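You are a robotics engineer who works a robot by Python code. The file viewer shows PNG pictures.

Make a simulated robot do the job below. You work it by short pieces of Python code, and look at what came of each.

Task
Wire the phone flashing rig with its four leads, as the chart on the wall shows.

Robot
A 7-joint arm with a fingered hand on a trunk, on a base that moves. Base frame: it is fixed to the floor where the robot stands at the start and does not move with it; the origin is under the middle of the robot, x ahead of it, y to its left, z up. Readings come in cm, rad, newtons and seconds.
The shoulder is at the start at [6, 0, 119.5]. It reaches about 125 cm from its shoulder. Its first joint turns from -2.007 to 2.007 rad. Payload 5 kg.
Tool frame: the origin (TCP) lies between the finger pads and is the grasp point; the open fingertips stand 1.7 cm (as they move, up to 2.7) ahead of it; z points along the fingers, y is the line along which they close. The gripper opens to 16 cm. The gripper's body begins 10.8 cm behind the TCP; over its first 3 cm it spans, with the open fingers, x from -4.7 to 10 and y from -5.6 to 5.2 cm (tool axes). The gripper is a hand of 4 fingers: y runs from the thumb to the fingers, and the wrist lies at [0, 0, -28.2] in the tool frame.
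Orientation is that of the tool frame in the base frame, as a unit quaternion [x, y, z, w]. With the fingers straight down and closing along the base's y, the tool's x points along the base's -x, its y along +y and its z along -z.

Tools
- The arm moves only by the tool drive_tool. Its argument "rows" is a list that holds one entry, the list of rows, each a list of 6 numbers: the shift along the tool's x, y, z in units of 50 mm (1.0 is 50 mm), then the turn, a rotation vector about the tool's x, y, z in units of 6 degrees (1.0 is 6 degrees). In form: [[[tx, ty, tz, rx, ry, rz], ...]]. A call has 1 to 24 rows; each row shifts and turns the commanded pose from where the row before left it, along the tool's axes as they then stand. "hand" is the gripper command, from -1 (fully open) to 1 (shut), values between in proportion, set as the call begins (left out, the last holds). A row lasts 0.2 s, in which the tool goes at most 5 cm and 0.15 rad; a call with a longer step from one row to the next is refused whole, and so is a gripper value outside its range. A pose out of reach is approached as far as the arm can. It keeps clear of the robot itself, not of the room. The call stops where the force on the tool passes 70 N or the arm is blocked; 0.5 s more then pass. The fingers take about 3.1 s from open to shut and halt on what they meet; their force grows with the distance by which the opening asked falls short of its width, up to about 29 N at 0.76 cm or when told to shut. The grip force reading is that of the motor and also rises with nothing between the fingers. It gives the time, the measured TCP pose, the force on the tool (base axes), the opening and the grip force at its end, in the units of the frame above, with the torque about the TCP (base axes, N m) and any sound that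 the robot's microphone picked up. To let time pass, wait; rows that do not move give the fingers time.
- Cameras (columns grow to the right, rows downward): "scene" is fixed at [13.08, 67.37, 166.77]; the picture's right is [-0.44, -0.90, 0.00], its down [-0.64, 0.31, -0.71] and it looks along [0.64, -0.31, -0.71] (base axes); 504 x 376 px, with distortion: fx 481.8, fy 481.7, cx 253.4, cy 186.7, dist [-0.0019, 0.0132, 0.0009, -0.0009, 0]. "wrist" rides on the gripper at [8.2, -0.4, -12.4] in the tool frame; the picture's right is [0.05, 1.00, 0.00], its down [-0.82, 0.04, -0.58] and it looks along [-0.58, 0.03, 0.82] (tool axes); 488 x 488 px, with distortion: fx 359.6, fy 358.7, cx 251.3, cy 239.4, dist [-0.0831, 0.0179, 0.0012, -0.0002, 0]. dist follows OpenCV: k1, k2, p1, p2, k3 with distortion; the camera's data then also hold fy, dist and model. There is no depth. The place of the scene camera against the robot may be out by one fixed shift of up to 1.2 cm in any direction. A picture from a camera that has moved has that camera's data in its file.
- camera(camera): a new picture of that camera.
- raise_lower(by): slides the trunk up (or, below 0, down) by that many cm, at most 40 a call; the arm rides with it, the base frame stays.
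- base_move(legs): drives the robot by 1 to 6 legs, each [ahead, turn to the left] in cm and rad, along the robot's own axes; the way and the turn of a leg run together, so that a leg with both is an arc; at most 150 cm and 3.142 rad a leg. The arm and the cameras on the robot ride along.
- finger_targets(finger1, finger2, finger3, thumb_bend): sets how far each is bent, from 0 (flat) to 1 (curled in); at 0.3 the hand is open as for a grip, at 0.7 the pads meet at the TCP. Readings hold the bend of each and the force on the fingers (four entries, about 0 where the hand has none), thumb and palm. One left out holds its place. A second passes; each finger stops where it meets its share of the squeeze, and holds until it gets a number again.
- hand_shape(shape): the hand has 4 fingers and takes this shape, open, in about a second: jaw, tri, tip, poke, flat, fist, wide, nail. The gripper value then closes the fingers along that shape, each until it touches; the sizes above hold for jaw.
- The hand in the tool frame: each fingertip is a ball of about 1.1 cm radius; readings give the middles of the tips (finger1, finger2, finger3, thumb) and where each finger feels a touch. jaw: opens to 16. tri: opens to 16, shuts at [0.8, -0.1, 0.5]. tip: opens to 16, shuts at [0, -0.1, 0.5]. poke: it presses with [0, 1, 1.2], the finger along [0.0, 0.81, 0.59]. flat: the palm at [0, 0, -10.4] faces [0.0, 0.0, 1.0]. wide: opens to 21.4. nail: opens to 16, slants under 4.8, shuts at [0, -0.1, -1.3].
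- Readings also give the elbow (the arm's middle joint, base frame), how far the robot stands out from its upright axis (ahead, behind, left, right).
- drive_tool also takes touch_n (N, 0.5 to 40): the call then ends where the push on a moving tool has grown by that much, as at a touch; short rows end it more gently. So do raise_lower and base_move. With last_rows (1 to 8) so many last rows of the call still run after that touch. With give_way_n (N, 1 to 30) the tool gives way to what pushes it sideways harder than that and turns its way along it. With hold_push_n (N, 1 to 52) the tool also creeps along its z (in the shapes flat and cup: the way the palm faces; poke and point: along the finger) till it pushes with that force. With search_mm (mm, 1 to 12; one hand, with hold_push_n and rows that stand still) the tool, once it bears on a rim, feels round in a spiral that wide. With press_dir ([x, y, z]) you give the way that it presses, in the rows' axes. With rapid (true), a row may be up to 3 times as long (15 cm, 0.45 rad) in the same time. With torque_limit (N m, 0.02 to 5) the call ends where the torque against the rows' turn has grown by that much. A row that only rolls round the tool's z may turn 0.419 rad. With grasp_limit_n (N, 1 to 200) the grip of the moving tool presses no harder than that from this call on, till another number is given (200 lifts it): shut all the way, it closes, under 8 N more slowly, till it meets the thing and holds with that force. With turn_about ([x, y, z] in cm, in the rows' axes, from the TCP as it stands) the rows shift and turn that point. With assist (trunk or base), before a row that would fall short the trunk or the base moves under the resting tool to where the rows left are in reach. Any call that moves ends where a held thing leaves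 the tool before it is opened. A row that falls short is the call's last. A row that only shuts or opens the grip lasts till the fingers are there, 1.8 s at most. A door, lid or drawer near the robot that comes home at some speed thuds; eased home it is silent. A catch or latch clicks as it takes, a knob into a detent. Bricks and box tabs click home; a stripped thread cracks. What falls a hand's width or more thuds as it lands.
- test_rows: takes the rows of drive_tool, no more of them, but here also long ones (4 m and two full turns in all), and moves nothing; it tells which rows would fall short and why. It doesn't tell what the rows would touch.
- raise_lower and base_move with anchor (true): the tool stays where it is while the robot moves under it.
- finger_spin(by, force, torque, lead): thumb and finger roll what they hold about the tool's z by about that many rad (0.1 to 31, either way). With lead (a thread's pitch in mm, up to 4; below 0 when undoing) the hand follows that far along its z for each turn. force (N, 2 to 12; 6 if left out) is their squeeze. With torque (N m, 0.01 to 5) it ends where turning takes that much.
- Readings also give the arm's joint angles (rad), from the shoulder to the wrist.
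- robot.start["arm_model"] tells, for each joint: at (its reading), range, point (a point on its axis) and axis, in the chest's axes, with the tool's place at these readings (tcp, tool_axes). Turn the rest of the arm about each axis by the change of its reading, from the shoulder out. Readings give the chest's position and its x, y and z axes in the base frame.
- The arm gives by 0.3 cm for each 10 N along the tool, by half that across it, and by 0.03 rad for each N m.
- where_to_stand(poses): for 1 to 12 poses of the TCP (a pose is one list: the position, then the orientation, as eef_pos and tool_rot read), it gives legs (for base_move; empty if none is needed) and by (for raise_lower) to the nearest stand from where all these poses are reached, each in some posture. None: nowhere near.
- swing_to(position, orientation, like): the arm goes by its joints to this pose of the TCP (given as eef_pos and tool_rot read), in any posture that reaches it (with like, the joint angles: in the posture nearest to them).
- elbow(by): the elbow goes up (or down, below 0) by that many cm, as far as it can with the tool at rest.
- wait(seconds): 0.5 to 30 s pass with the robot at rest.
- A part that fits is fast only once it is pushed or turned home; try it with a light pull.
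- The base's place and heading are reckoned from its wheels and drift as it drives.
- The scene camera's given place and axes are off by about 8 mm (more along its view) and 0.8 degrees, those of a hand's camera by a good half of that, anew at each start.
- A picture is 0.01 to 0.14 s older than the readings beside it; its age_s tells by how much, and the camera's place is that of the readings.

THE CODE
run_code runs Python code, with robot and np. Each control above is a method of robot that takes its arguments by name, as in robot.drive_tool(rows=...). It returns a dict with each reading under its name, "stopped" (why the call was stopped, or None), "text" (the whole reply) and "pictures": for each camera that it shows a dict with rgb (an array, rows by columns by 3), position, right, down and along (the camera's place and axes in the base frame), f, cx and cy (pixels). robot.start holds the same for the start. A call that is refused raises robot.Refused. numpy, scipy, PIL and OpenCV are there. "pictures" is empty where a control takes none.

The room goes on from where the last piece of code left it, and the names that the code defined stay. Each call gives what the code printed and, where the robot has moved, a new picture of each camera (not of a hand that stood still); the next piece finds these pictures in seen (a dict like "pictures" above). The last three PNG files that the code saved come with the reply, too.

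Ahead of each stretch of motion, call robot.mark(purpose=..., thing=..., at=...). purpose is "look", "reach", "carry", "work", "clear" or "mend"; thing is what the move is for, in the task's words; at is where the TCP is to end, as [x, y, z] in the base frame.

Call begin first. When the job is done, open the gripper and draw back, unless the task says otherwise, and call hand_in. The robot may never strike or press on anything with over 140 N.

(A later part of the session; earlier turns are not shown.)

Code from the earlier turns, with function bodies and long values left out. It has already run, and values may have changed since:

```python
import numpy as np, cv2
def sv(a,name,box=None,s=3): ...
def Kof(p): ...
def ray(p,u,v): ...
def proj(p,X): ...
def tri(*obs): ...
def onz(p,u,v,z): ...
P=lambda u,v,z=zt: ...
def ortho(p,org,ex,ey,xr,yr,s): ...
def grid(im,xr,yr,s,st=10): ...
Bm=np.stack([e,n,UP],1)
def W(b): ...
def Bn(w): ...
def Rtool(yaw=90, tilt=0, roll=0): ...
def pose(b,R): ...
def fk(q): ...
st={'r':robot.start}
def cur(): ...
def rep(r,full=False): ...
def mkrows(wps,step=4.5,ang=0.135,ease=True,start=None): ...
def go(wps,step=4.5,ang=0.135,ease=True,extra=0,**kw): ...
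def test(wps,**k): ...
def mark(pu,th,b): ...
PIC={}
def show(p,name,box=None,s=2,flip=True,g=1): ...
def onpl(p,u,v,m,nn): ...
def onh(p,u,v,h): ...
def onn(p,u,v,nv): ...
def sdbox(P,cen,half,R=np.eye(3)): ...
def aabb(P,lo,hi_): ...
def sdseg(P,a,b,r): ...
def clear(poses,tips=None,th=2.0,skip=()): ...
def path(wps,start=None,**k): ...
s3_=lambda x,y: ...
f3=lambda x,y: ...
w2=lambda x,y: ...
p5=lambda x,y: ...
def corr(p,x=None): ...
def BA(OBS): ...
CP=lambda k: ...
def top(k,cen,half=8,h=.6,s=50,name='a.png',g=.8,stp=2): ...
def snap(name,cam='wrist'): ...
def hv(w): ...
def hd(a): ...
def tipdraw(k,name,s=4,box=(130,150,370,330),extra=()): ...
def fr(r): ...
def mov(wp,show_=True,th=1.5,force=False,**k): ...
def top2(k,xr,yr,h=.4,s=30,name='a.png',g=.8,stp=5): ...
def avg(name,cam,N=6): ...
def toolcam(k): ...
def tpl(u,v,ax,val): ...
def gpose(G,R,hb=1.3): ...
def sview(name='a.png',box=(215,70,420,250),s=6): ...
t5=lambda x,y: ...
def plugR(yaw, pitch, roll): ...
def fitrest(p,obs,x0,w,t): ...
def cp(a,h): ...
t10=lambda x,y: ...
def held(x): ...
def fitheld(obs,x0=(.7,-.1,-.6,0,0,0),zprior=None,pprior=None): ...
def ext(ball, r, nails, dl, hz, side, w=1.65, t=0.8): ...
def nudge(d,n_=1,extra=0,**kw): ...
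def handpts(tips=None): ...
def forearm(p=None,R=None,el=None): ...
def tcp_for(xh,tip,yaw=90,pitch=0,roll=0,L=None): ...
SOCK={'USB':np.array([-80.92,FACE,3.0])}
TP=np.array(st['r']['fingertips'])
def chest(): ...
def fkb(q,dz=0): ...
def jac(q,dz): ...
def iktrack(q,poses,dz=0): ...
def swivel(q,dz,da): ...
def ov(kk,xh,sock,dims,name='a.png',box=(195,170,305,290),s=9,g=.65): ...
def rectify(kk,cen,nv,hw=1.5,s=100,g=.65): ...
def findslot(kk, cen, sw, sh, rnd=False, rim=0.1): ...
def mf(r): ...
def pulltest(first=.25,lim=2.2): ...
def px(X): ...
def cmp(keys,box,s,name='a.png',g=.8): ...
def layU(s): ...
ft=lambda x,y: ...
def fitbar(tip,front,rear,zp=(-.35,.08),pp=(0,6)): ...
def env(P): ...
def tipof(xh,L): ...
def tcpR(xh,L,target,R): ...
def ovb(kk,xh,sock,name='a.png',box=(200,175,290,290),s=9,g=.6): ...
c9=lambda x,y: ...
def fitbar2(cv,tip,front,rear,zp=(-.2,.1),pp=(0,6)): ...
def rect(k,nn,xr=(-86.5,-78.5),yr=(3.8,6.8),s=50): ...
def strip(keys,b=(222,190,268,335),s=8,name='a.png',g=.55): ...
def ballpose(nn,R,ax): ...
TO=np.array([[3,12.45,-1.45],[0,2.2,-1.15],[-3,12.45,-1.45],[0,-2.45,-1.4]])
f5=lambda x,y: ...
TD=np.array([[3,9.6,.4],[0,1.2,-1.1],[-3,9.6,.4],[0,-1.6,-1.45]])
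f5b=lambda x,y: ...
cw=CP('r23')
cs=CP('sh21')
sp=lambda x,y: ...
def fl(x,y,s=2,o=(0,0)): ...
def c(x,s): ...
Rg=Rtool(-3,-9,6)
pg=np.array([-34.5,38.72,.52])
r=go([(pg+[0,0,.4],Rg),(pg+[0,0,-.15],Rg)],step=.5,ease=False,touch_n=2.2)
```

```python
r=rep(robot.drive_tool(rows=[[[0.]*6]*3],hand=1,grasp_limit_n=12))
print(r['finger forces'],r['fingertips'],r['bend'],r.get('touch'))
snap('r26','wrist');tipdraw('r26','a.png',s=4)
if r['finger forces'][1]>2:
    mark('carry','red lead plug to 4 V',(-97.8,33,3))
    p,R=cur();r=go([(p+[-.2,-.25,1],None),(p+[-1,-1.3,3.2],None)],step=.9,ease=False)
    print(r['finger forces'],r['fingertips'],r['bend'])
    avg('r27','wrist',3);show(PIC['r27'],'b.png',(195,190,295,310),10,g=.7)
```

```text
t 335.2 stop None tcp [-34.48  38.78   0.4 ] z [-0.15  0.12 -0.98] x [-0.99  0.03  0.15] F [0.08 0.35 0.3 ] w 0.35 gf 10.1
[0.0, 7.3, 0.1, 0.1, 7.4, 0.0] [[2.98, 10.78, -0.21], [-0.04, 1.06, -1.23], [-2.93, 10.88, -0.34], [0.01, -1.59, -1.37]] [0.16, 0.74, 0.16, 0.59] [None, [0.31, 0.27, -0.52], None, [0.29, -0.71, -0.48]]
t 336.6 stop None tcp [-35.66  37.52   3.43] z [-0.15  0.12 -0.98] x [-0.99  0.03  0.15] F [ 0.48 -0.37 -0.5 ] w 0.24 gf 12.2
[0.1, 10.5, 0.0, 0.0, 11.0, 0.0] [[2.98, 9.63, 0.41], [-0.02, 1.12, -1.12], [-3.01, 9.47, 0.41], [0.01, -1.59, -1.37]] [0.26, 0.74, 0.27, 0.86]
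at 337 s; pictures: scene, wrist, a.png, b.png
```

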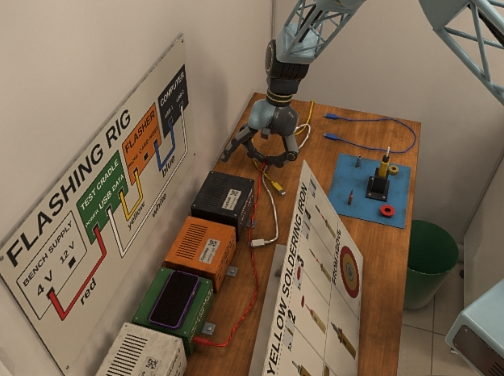

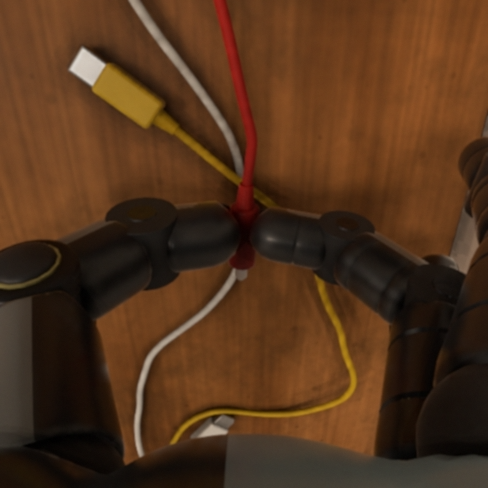

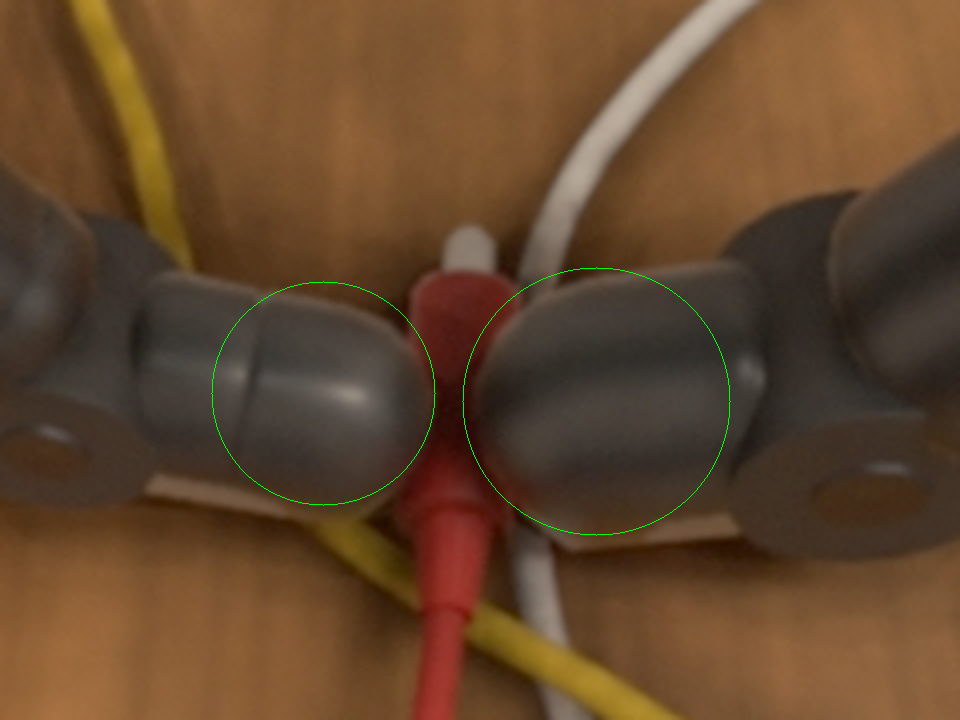

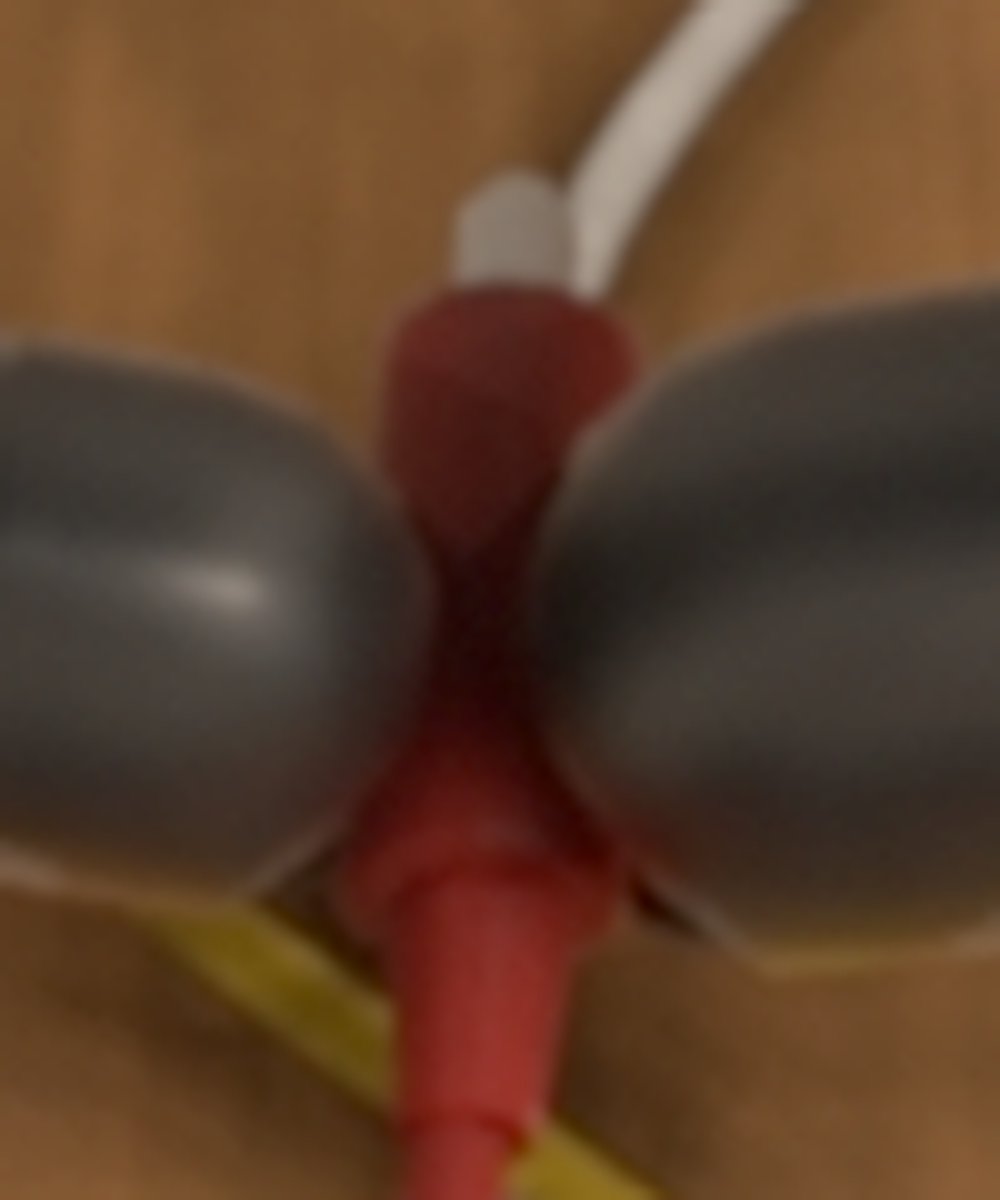

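```python
for uv in ((425,95),(487,118),(420,135),(480,150)): print(onh(CP('r14'),*uv,-80))
show(PIC['r11'],'a.png',(0,200,200,488),4)
xh=fitbar((514,235),(508,375),(478,895),zp=(-.25,.1))
SOCK['4V']=np.array([-97.85,36.7,3.05])
for k in ('r16','r17'): print(k,findslot(k,np.array([-97.8,36.7,3.]),.6,.6,True),findslot(k,np.array([-92.2,36.7,3.]),.6,.6,True))
Ri=Rtool(90,-1,4);pi_=tcpR(xh,3.6,SOCK['4V']+[0,1.,0],Ri);print(pi_,clear([(pi_,Ri)],None,3))
wp=[(np.array([-42,35,12]),Rtool(30,-3,5)),(np.array([-55,36.5,18]),Rtool(72,-3,3)),(np.array([-78,36,20]),Rtool(92,-3,2)),(np.array([-100,34,19]),Rtool(98,-3,2)),(np.array([-109,32,15]),Rtool(98,0,2)),(np.array([-105,31.5,8]),Rtool(94,0,3)),(pi_+[-1,-2.6,1.5],Ri),(pi_+[0,-2.,0],Ri)]
print(clear(path(wp),None,3))
print(robot.test_rows(rows=[mkrows(wp,12,.3)])['text'])
q=st['r']['joint angles']
for P_,R_ in path(wp)[::6]:
    q=iktrack(q,[(P_,R_)]*2)
print(q,forearm(P_,R_,fkb(q)[2]))
```

```text
[-267.93   68.03  -80.  ]
[-374.89   96.03  -80.  ]
[-275.8    91.23  -80.  ]
[-387.92  123.94  -80.  ]
held [ 0.73 -0.21 -0.22 -0.23  2.69] sd [0.08 0.02 0.11 0.57 1.57] rms 0.2979378920944117
r16 (array([-97.73,  36.7 ,   3.21]), array([399.44, 187.74]), 0.13326698541641235) (array([-91.25,  36.7 ,   3.66]), array([337.12, 224.36]), 0.20067767798900604)
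r17 (array([-97.78,  36.7 ,   3.04]), array([399.03, 174.11]), 0.1284319907426834) (array([-92.29,  36.7 ,   3.04]), array([342.55, 200.33]), 0.20120984315872192)
[-98.1   34.83   2.73] {'supply': (0.24, 'th', 0), 'cradle': (2.82, 'th', 0), 'table': (1.83, 'f3', 0)}
{'table': (1.83, 'f3', 81), 'wall': (2.57, 'f1', 0), 'computer': (1.13, 'f1', 10), 'supply': (0.82, 'f3', 81)}
every row is in reach
fingertips at the last pose, as now bent (base frame): [[35.8, 67.3, 83.5], [44.2, 63.7, 84.3], [40.0, 71.6, 83.4], [46.2, 61.8, 84.4]]
[-1.09  0.8  -0.01  1.86  0.17  0.47 -1.32] (8.2, array([-97.39,  32.64,  32.59]), array([-87.71,   9.45,  71.43]))
at 337 s; pictures: scene, wrist, a.png
```

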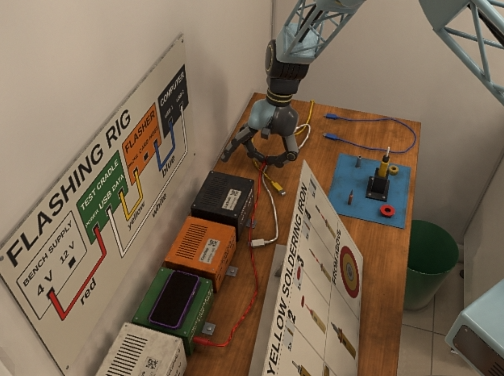

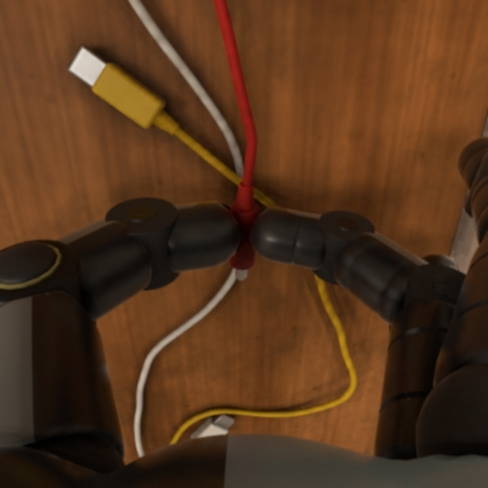

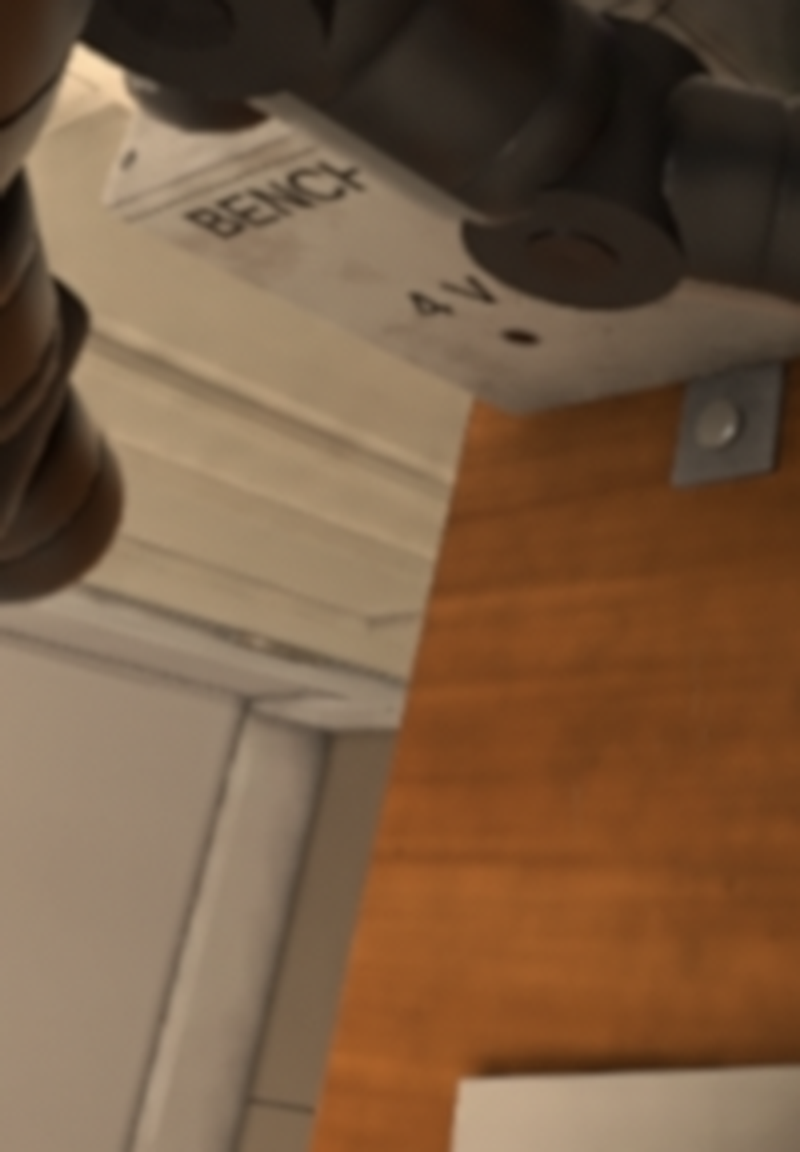

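```python
wp=[(np.array([-41,35,12]),Rtool(28,-3,5)),(np.array([-55,36.5,18]),Rtool(72,-3,3)),(np.array([-78,36,20]),Rtool(92,-3,2)),(np.array([-100,34,19]),Rtool(98,-3,2)),(np.array([-108,32.5,16]),Rtool(98,-3,2))]
r=mov(wp,step=3.5,ang=.13)
print(r['finger forces'],r['bend'],r['joint angles'],forearm())
avg('sh23','scene',3);cmp(['sh23'],(120,200,320,376),5,'a.png')
```

```text
clear {}
t 339.9 stop None tcp [-65.76  36.    20.04] z [-0.06 -0.05 -1.  ] x [-0.14 -0.99  0.05] F [ 0.27 -0.29 -0.1 ] w 0.24 gf 12.4
t 343.2 stop None tcp [-107.98   32.     16.6 ] z [-0.03 -0.06 -1.  ] x [ 0.14 -0.99  0.06] F [ 1.27 -0.19 -1.  ] w 0.23 gf 12.0
[0.0, 10.8, 0.0, 0.0, 11.4, 0.0] [0.26, 0.74, 0.27, 0.86] [-1.218, 0.684, -0.023, 1.712, 0.098, 0.785, -1.253] (19.1, array([-107.18,   33.75,   44.73]), array([-89.9 ,   3.99,  75.66]))
at 343 s; pictures: scene, wrist, a.png
```

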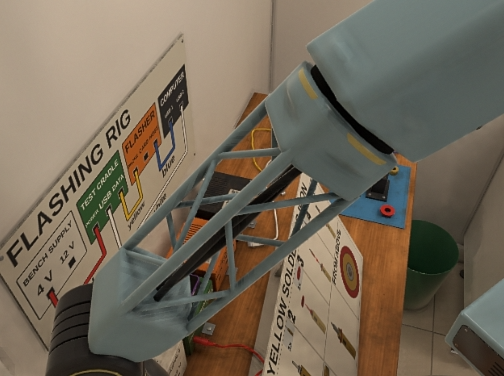

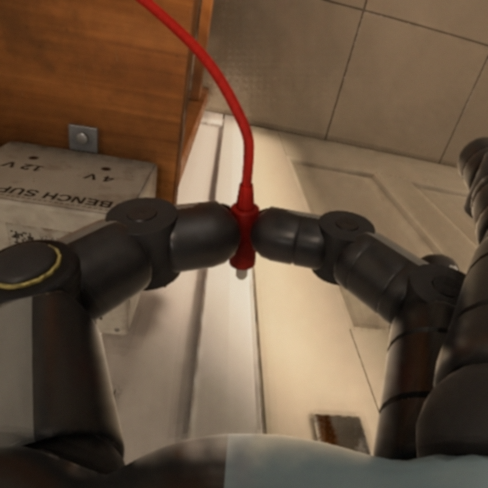

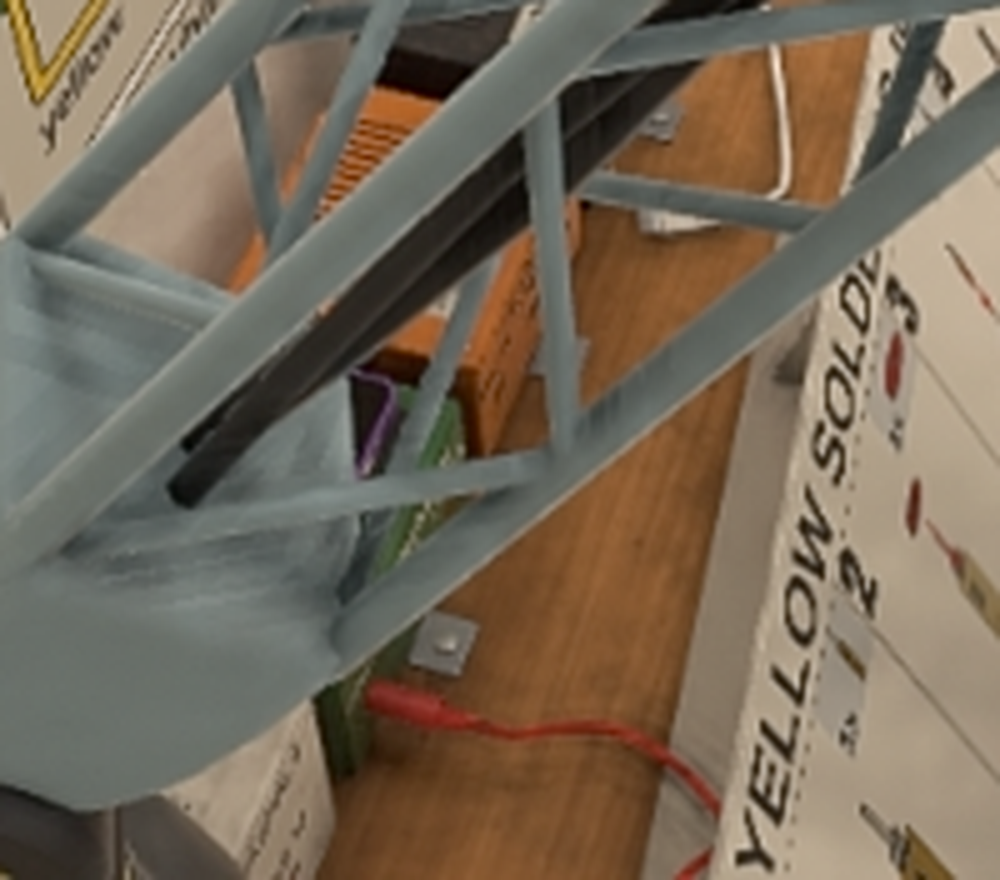

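```python
Ri=Rtool(90,-1,3);pi_=tcpR(xh,3.6,SOCK['4V']+[0,1.,0],Ri)
wp=[(np.array([-104,31.8,9]),Rtool(94,-2,3)),(pi_+[-1,-2.5,1.8],Ri),(pi_+[0,-2.,0],Ri)]
r=mov(wp,step=2.5,ang=.1)
print(r['finger forces'],r['joint angles'],forearm())
avg('r28','wrist',6);ovb('r28',xh,SOCK['4V'])
```

```text
clear {'supply': (0.88, 'f3', 24)}
t 345.1 stop None tcp [-97.91  33.37   2.75] z [-0.06 -0.02 -1.  ] x [ 0.   -1.    0.02] F [-0.71  0.03 -0.5 ] w 0.23 gf 11.9
[0.0, 10.8, 0.0, 0.0, 11.5, 0.0] [-1.073, 0.836, -0.024, 1.836, 0.169, 0.468, -1.335] (7.7, array([-96.34,  33.85,  30.9 ]), array([-87.72,  10.72,  69.86]))
at 345 s; pictures: scene, wrist, a.png
```

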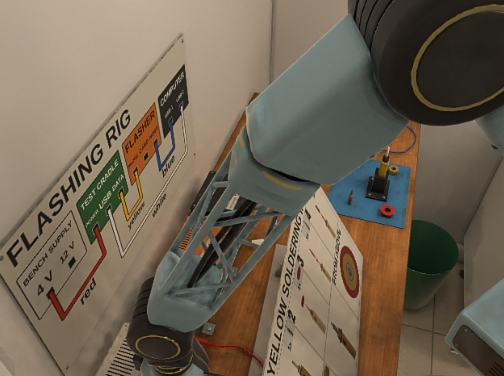

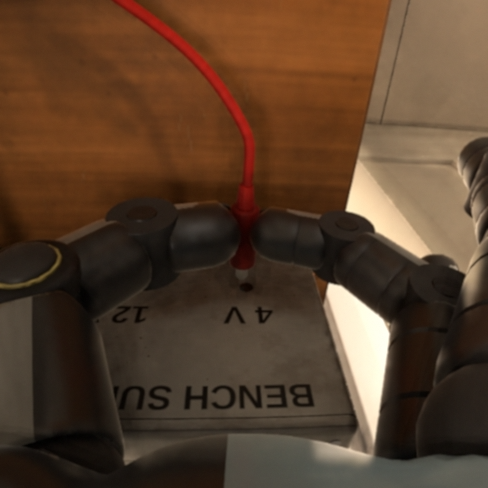

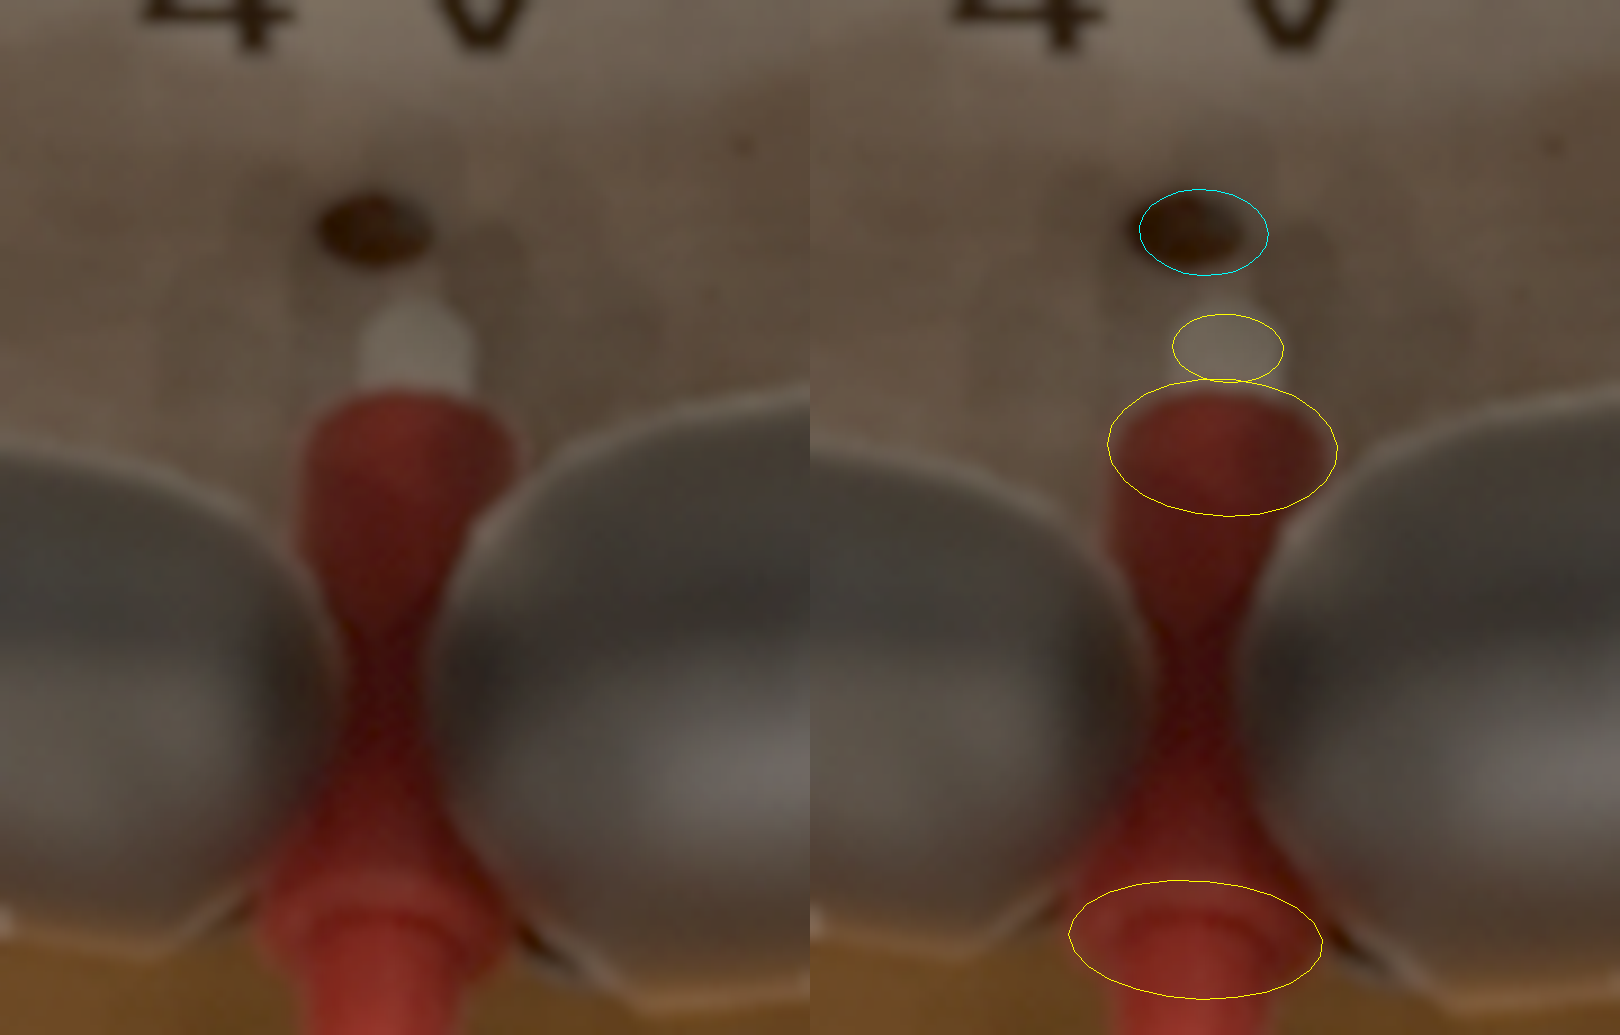

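```python
xh=fitbar2(c9,(417,355),(410,455),(385,938))
Hs=onn(CP('r28'),*c9(376,232),36.7);SOCK['4V']=Hs
p,R=cur();tp=p+(Bm.T@R)@tipof(xh,3.6);d=Hs-tp;print('hole',Hs,'tip',tp,'d',d)
mark('work','red lead plug into 4 V',p+[d[0],1.4,d[2]])
r=nudge([d[0],.05,d[2]+.08],1)
r=nudge([0,.75,0],4,touch_n=3)
print(r['finger forces'])
avg('r29','wrist',5);ovb('r29',xh,Hs)
p,R=cur();tp=p+(Bm.T@R)@tipof(xh,3.6);print('tip',tp)
```

```text
held [ 0.69 -0.21 -0.18 -0.17  1.57] rms 0.07506097139014362
hole [-97.94  36.7    3.06] tip [-97.68  36.28   2.97] d [-0.26  0.42  0.09]
t 345.6 stop None tcp [-98.21  33.24   2.8 ] z [-0.06 -0.02 -1.  ] x [ 0.   -1.    0.02] F [-0.69 -1.46 -1.2 ] w 0.23 gf 11.7
t 347.2 stop stopped in row 4: the force on the tool changed by as much as was asked; the commanded pose now lies on the row's line, as far along as the tool got tcp [-98.27  34.02   2.78] z [-0.06 -0.02 -1.  ] x [ 0.   -1.    0.02] F [1.03 0.95 1.2 ] w 0.19 gf 12.3
[0.0, 10.7, 0.0, 0.1, 12.9, 0.0]
tip [-98.03  36.93   3.  ]
at 347 s; pictures: scene, wrist, a.png
```

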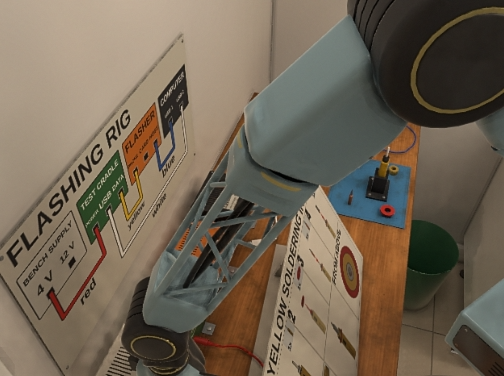

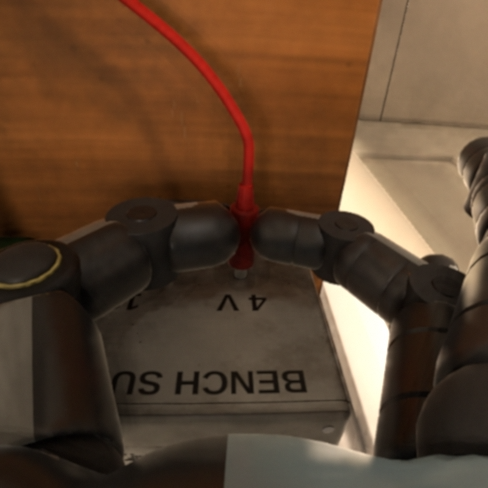

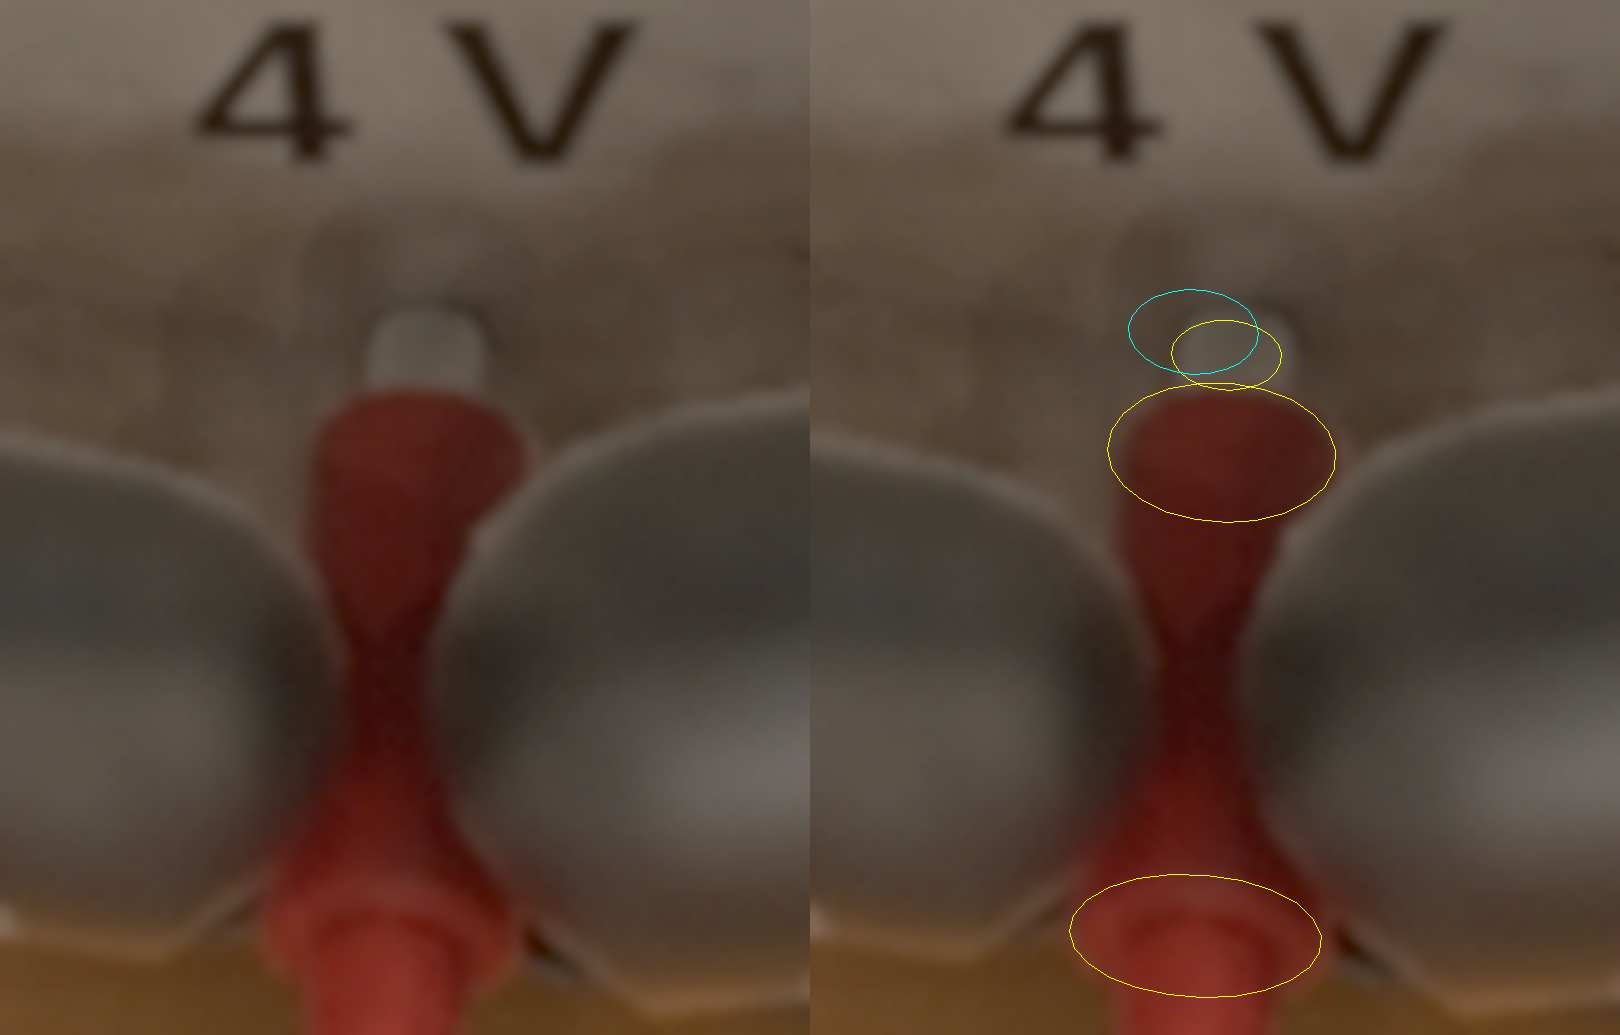

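```python
import inspect
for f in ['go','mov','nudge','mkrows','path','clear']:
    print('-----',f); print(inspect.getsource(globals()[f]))
print(xh,SOCK,TP,TD,TO)
snap('r30');print(cur()[0]);ovb('r30',xh,SOCK['4V'],'a.png');show(PIC['r30'],'b.png',None,2,g=.7);sview('c.png',(100,20,460,300),3)
```

```text
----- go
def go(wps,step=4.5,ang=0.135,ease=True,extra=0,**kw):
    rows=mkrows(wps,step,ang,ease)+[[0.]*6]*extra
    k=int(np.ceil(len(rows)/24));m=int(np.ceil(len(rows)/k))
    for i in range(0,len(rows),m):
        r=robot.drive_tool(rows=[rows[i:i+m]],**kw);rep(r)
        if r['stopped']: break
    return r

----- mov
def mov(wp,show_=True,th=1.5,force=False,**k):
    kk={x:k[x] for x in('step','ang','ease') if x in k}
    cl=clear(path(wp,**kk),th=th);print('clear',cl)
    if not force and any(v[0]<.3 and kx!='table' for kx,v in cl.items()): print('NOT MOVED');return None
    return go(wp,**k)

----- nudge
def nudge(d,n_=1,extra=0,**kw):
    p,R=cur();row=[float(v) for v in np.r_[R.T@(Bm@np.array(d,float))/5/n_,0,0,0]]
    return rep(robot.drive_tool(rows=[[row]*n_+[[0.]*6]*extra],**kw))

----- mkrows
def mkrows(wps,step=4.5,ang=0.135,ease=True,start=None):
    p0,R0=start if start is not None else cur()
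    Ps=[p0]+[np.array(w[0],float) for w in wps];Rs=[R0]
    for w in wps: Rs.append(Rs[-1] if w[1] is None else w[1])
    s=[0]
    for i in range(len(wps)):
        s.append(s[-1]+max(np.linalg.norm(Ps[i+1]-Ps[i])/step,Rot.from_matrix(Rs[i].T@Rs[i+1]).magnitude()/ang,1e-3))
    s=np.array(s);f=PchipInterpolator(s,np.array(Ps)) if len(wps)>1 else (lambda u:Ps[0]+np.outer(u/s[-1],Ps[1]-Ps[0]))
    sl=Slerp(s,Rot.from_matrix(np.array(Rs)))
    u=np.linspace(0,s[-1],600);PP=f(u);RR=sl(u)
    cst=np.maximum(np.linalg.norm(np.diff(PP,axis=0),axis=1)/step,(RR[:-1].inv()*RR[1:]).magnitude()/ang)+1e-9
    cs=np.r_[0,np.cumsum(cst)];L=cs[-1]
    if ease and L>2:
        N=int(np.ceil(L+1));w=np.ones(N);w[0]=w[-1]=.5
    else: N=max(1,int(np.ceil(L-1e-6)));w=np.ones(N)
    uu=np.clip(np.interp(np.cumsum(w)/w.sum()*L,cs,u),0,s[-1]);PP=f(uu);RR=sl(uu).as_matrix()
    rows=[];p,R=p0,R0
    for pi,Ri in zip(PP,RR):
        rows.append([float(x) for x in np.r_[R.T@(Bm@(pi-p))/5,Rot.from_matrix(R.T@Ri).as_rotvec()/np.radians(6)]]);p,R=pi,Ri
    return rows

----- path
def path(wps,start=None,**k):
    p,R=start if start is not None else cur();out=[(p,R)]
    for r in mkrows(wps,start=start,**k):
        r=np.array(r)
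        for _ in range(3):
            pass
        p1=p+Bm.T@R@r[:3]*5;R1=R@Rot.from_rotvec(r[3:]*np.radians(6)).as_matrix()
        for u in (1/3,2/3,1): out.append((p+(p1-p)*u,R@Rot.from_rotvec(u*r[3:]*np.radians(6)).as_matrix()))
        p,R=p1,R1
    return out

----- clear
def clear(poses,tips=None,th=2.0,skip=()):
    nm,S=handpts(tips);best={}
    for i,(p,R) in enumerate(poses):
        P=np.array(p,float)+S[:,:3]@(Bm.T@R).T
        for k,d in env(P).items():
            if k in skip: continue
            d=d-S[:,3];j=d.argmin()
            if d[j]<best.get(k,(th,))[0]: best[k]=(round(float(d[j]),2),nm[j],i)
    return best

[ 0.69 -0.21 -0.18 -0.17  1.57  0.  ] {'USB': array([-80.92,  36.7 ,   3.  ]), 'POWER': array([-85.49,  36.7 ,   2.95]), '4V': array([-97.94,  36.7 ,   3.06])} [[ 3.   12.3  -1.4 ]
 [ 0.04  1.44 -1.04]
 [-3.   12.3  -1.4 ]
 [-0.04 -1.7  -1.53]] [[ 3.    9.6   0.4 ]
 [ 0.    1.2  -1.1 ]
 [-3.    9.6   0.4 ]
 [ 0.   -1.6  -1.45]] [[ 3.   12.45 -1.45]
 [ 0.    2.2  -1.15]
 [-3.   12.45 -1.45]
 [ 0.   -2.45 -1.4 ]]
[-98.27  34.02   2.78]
at 347 s; pictures: a.png, b.png, c.png
```

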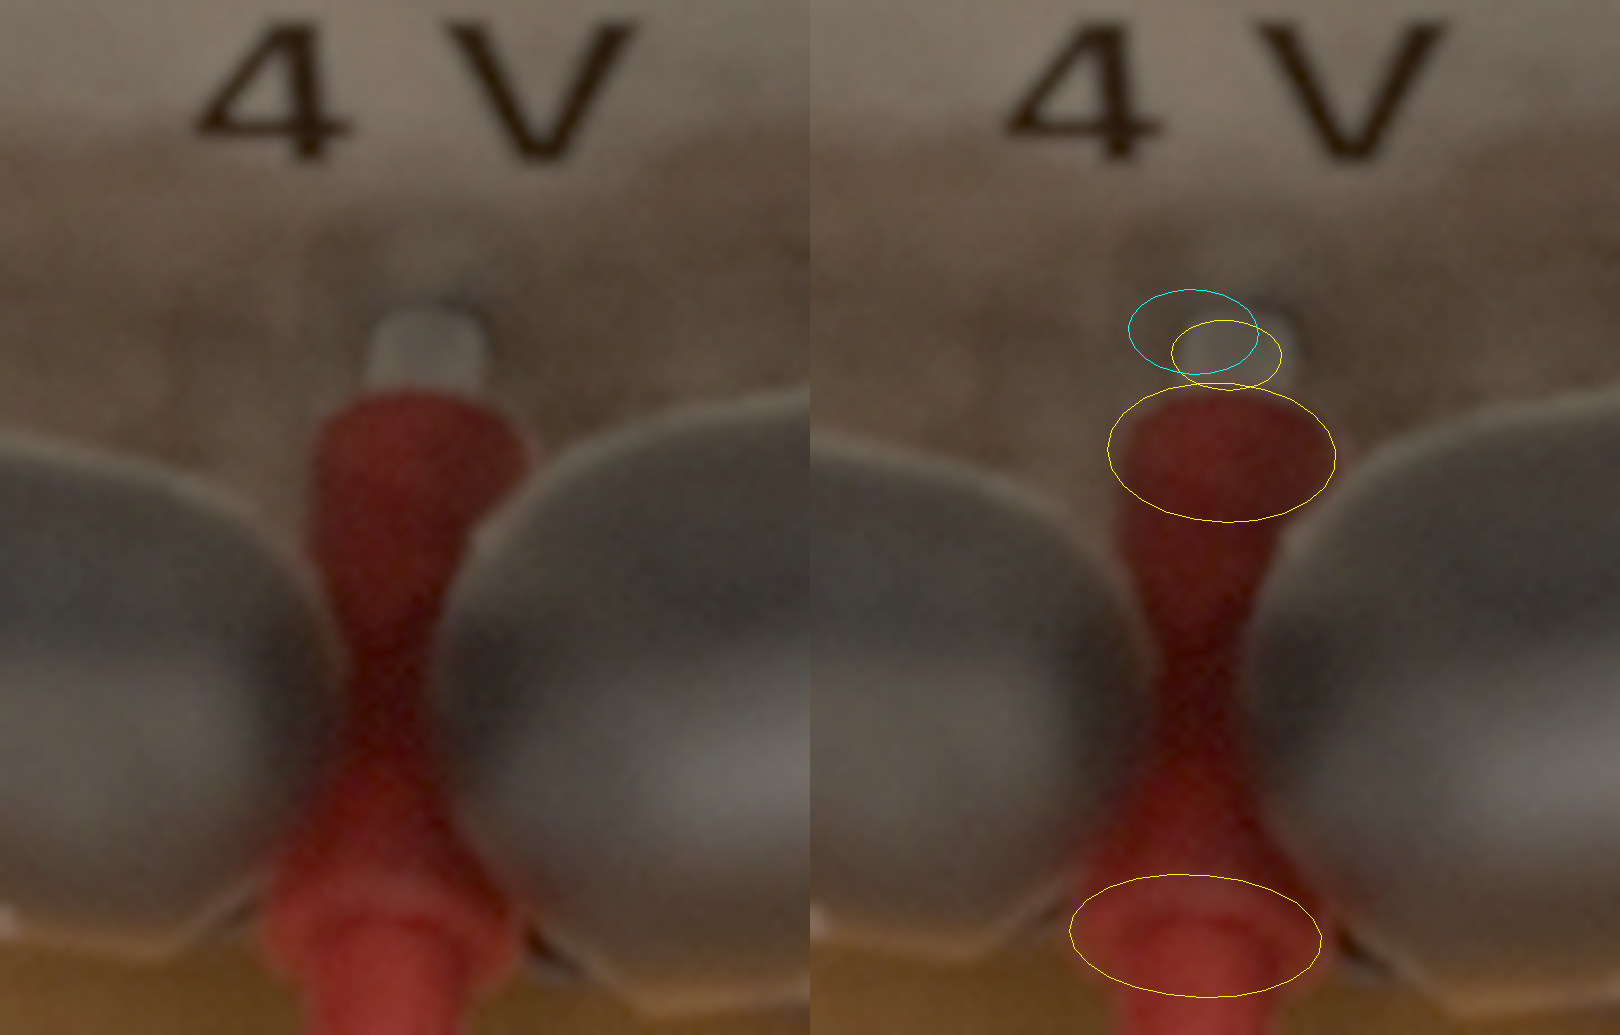

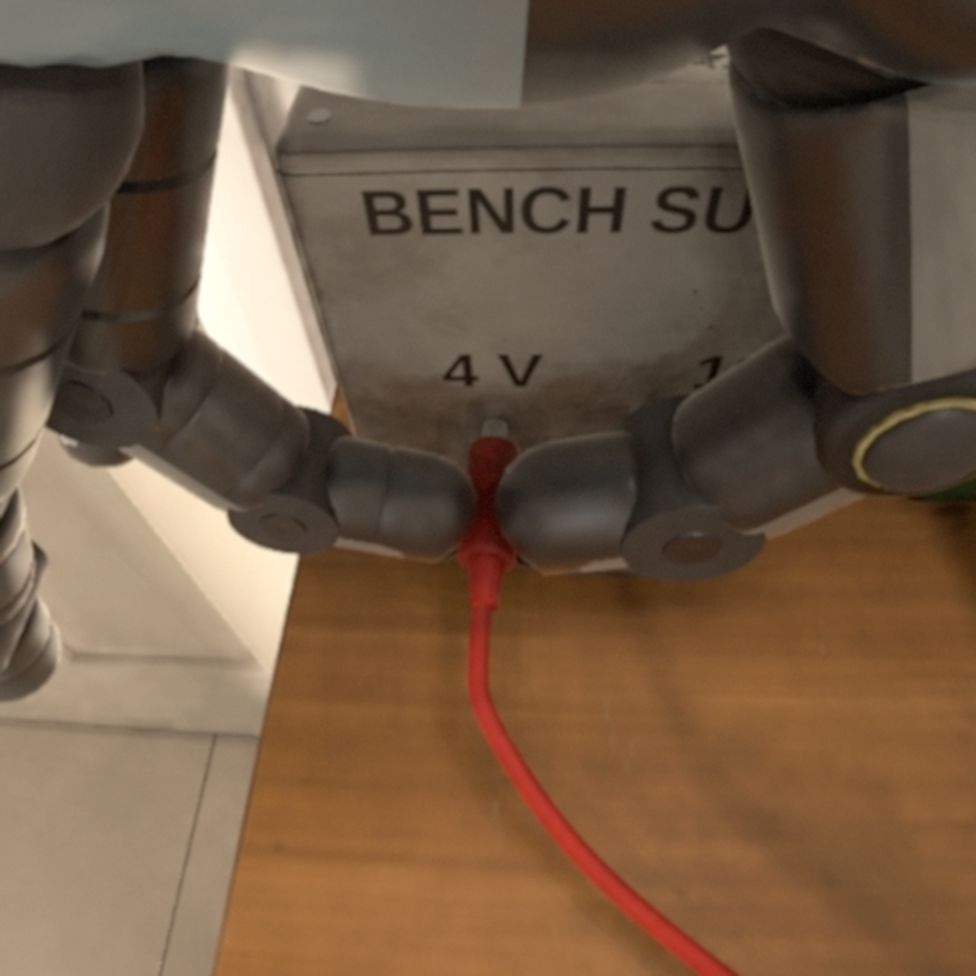

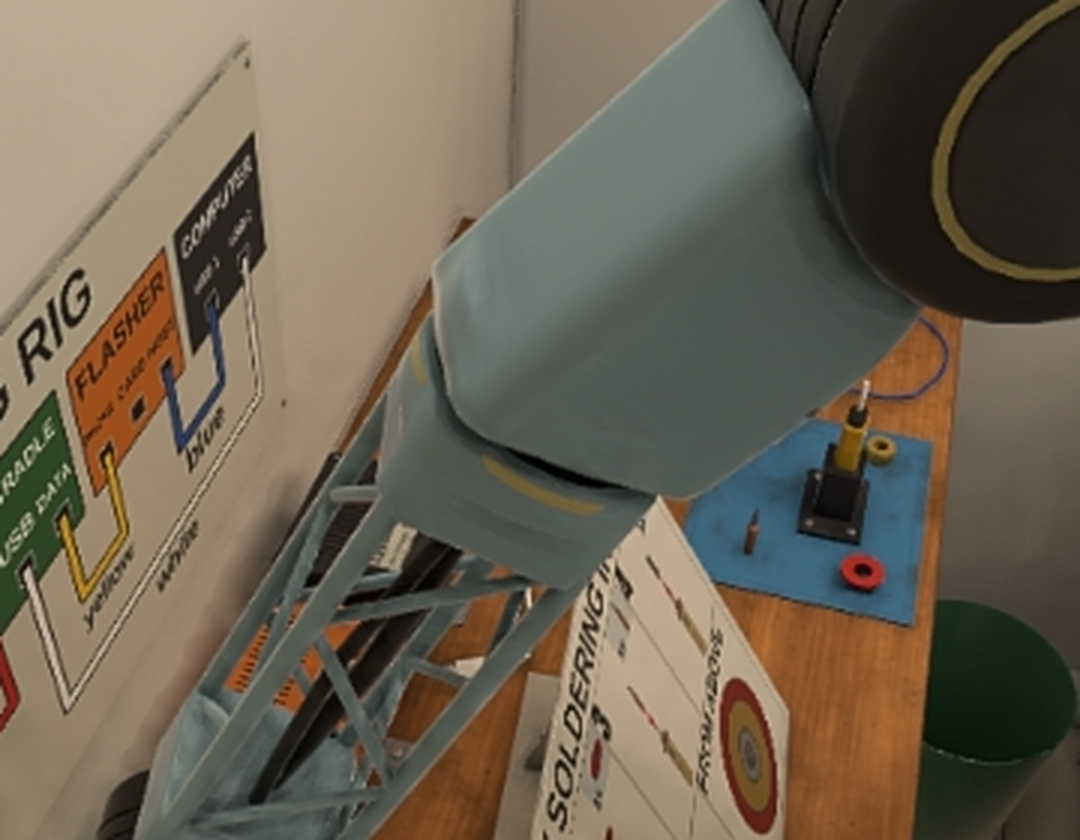

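```python
mark('work','red lead into SUPPLY 4 V',(-98.15,34.9,2.88))
p,R=cur()
def rowb(d): return [float(v) for v in np.r_[R.T@(Bm@np.array(d,float))/5,0,0,0]]
r=robot.drive_tool(rows=[[rowb([.1,.05,.1])]+[rowb([0,.19,0])]*5],touch_n=9,grasp_limit_n=20);rep(r);print(r.get('touch'))
snap('r31');strip(['r30','r31'])
```

```text
t 349.1 stop stopped in row 6: the force on the tool changed by as much as was asked; the commanded pose now lies on the row's line, as far along as the tool got tcp [-98.22  34.45   2.8 ] z [-0.06 -0.02 -1.  ] x [ 0.   -1.    0.02] F [-0.39  1.01  1.5 ] w 0.13 gf 20.2
[None, [0.05, 0.31, -0.44], None, [0.25, -0.67, -0.51]]
at 349 s; pictures: scene, wrist, a.png
```

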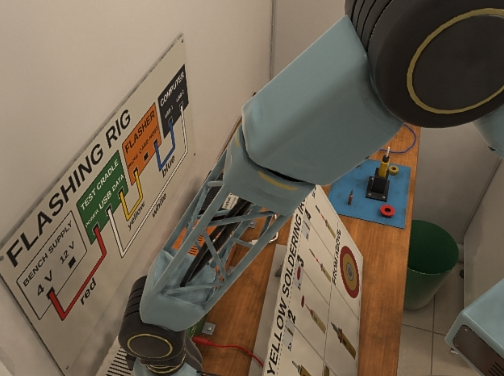

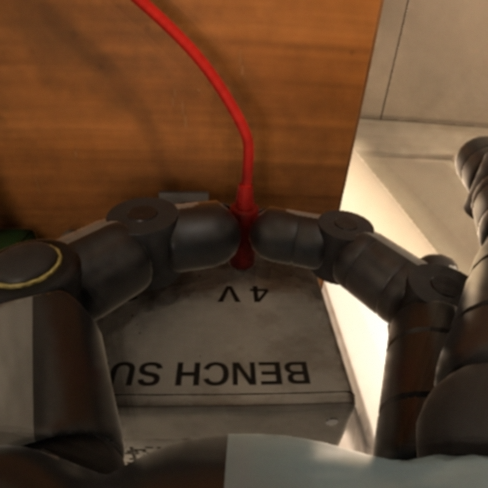

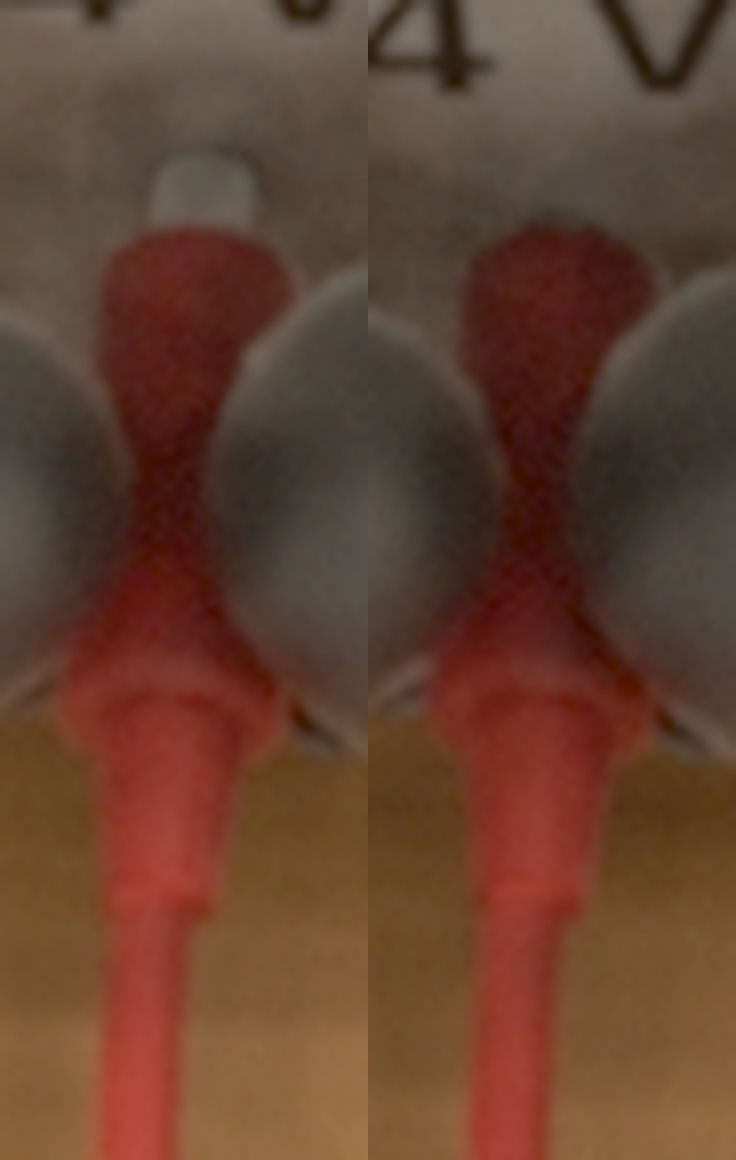

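```python
r=nudge([0,.75,0],5,touch_n=13);print(r.get('touch'),[ (k,r[k]) for k in r if k not in ('text','pictures') and ('sound' in k or 'snap' in str(r[k]))])
snap('r32');strip(['r30','r31','r32'])
```

```text
t 350.4 stop None tcp [-98.06  34.8    2.87] z [-0.05 -0.02 -1.  ] x [ 0.   -1.    0.02] F [ 1.95 -9.91  2.3 ] w 0.08 gf 19.7
heard snap
[None, [0.18, 0.3, -0.39], None, [0.07, -0.74, -0.46]] [('heard', 'snap')]
at 350 s; pictures: scene, wrist, a.png
```

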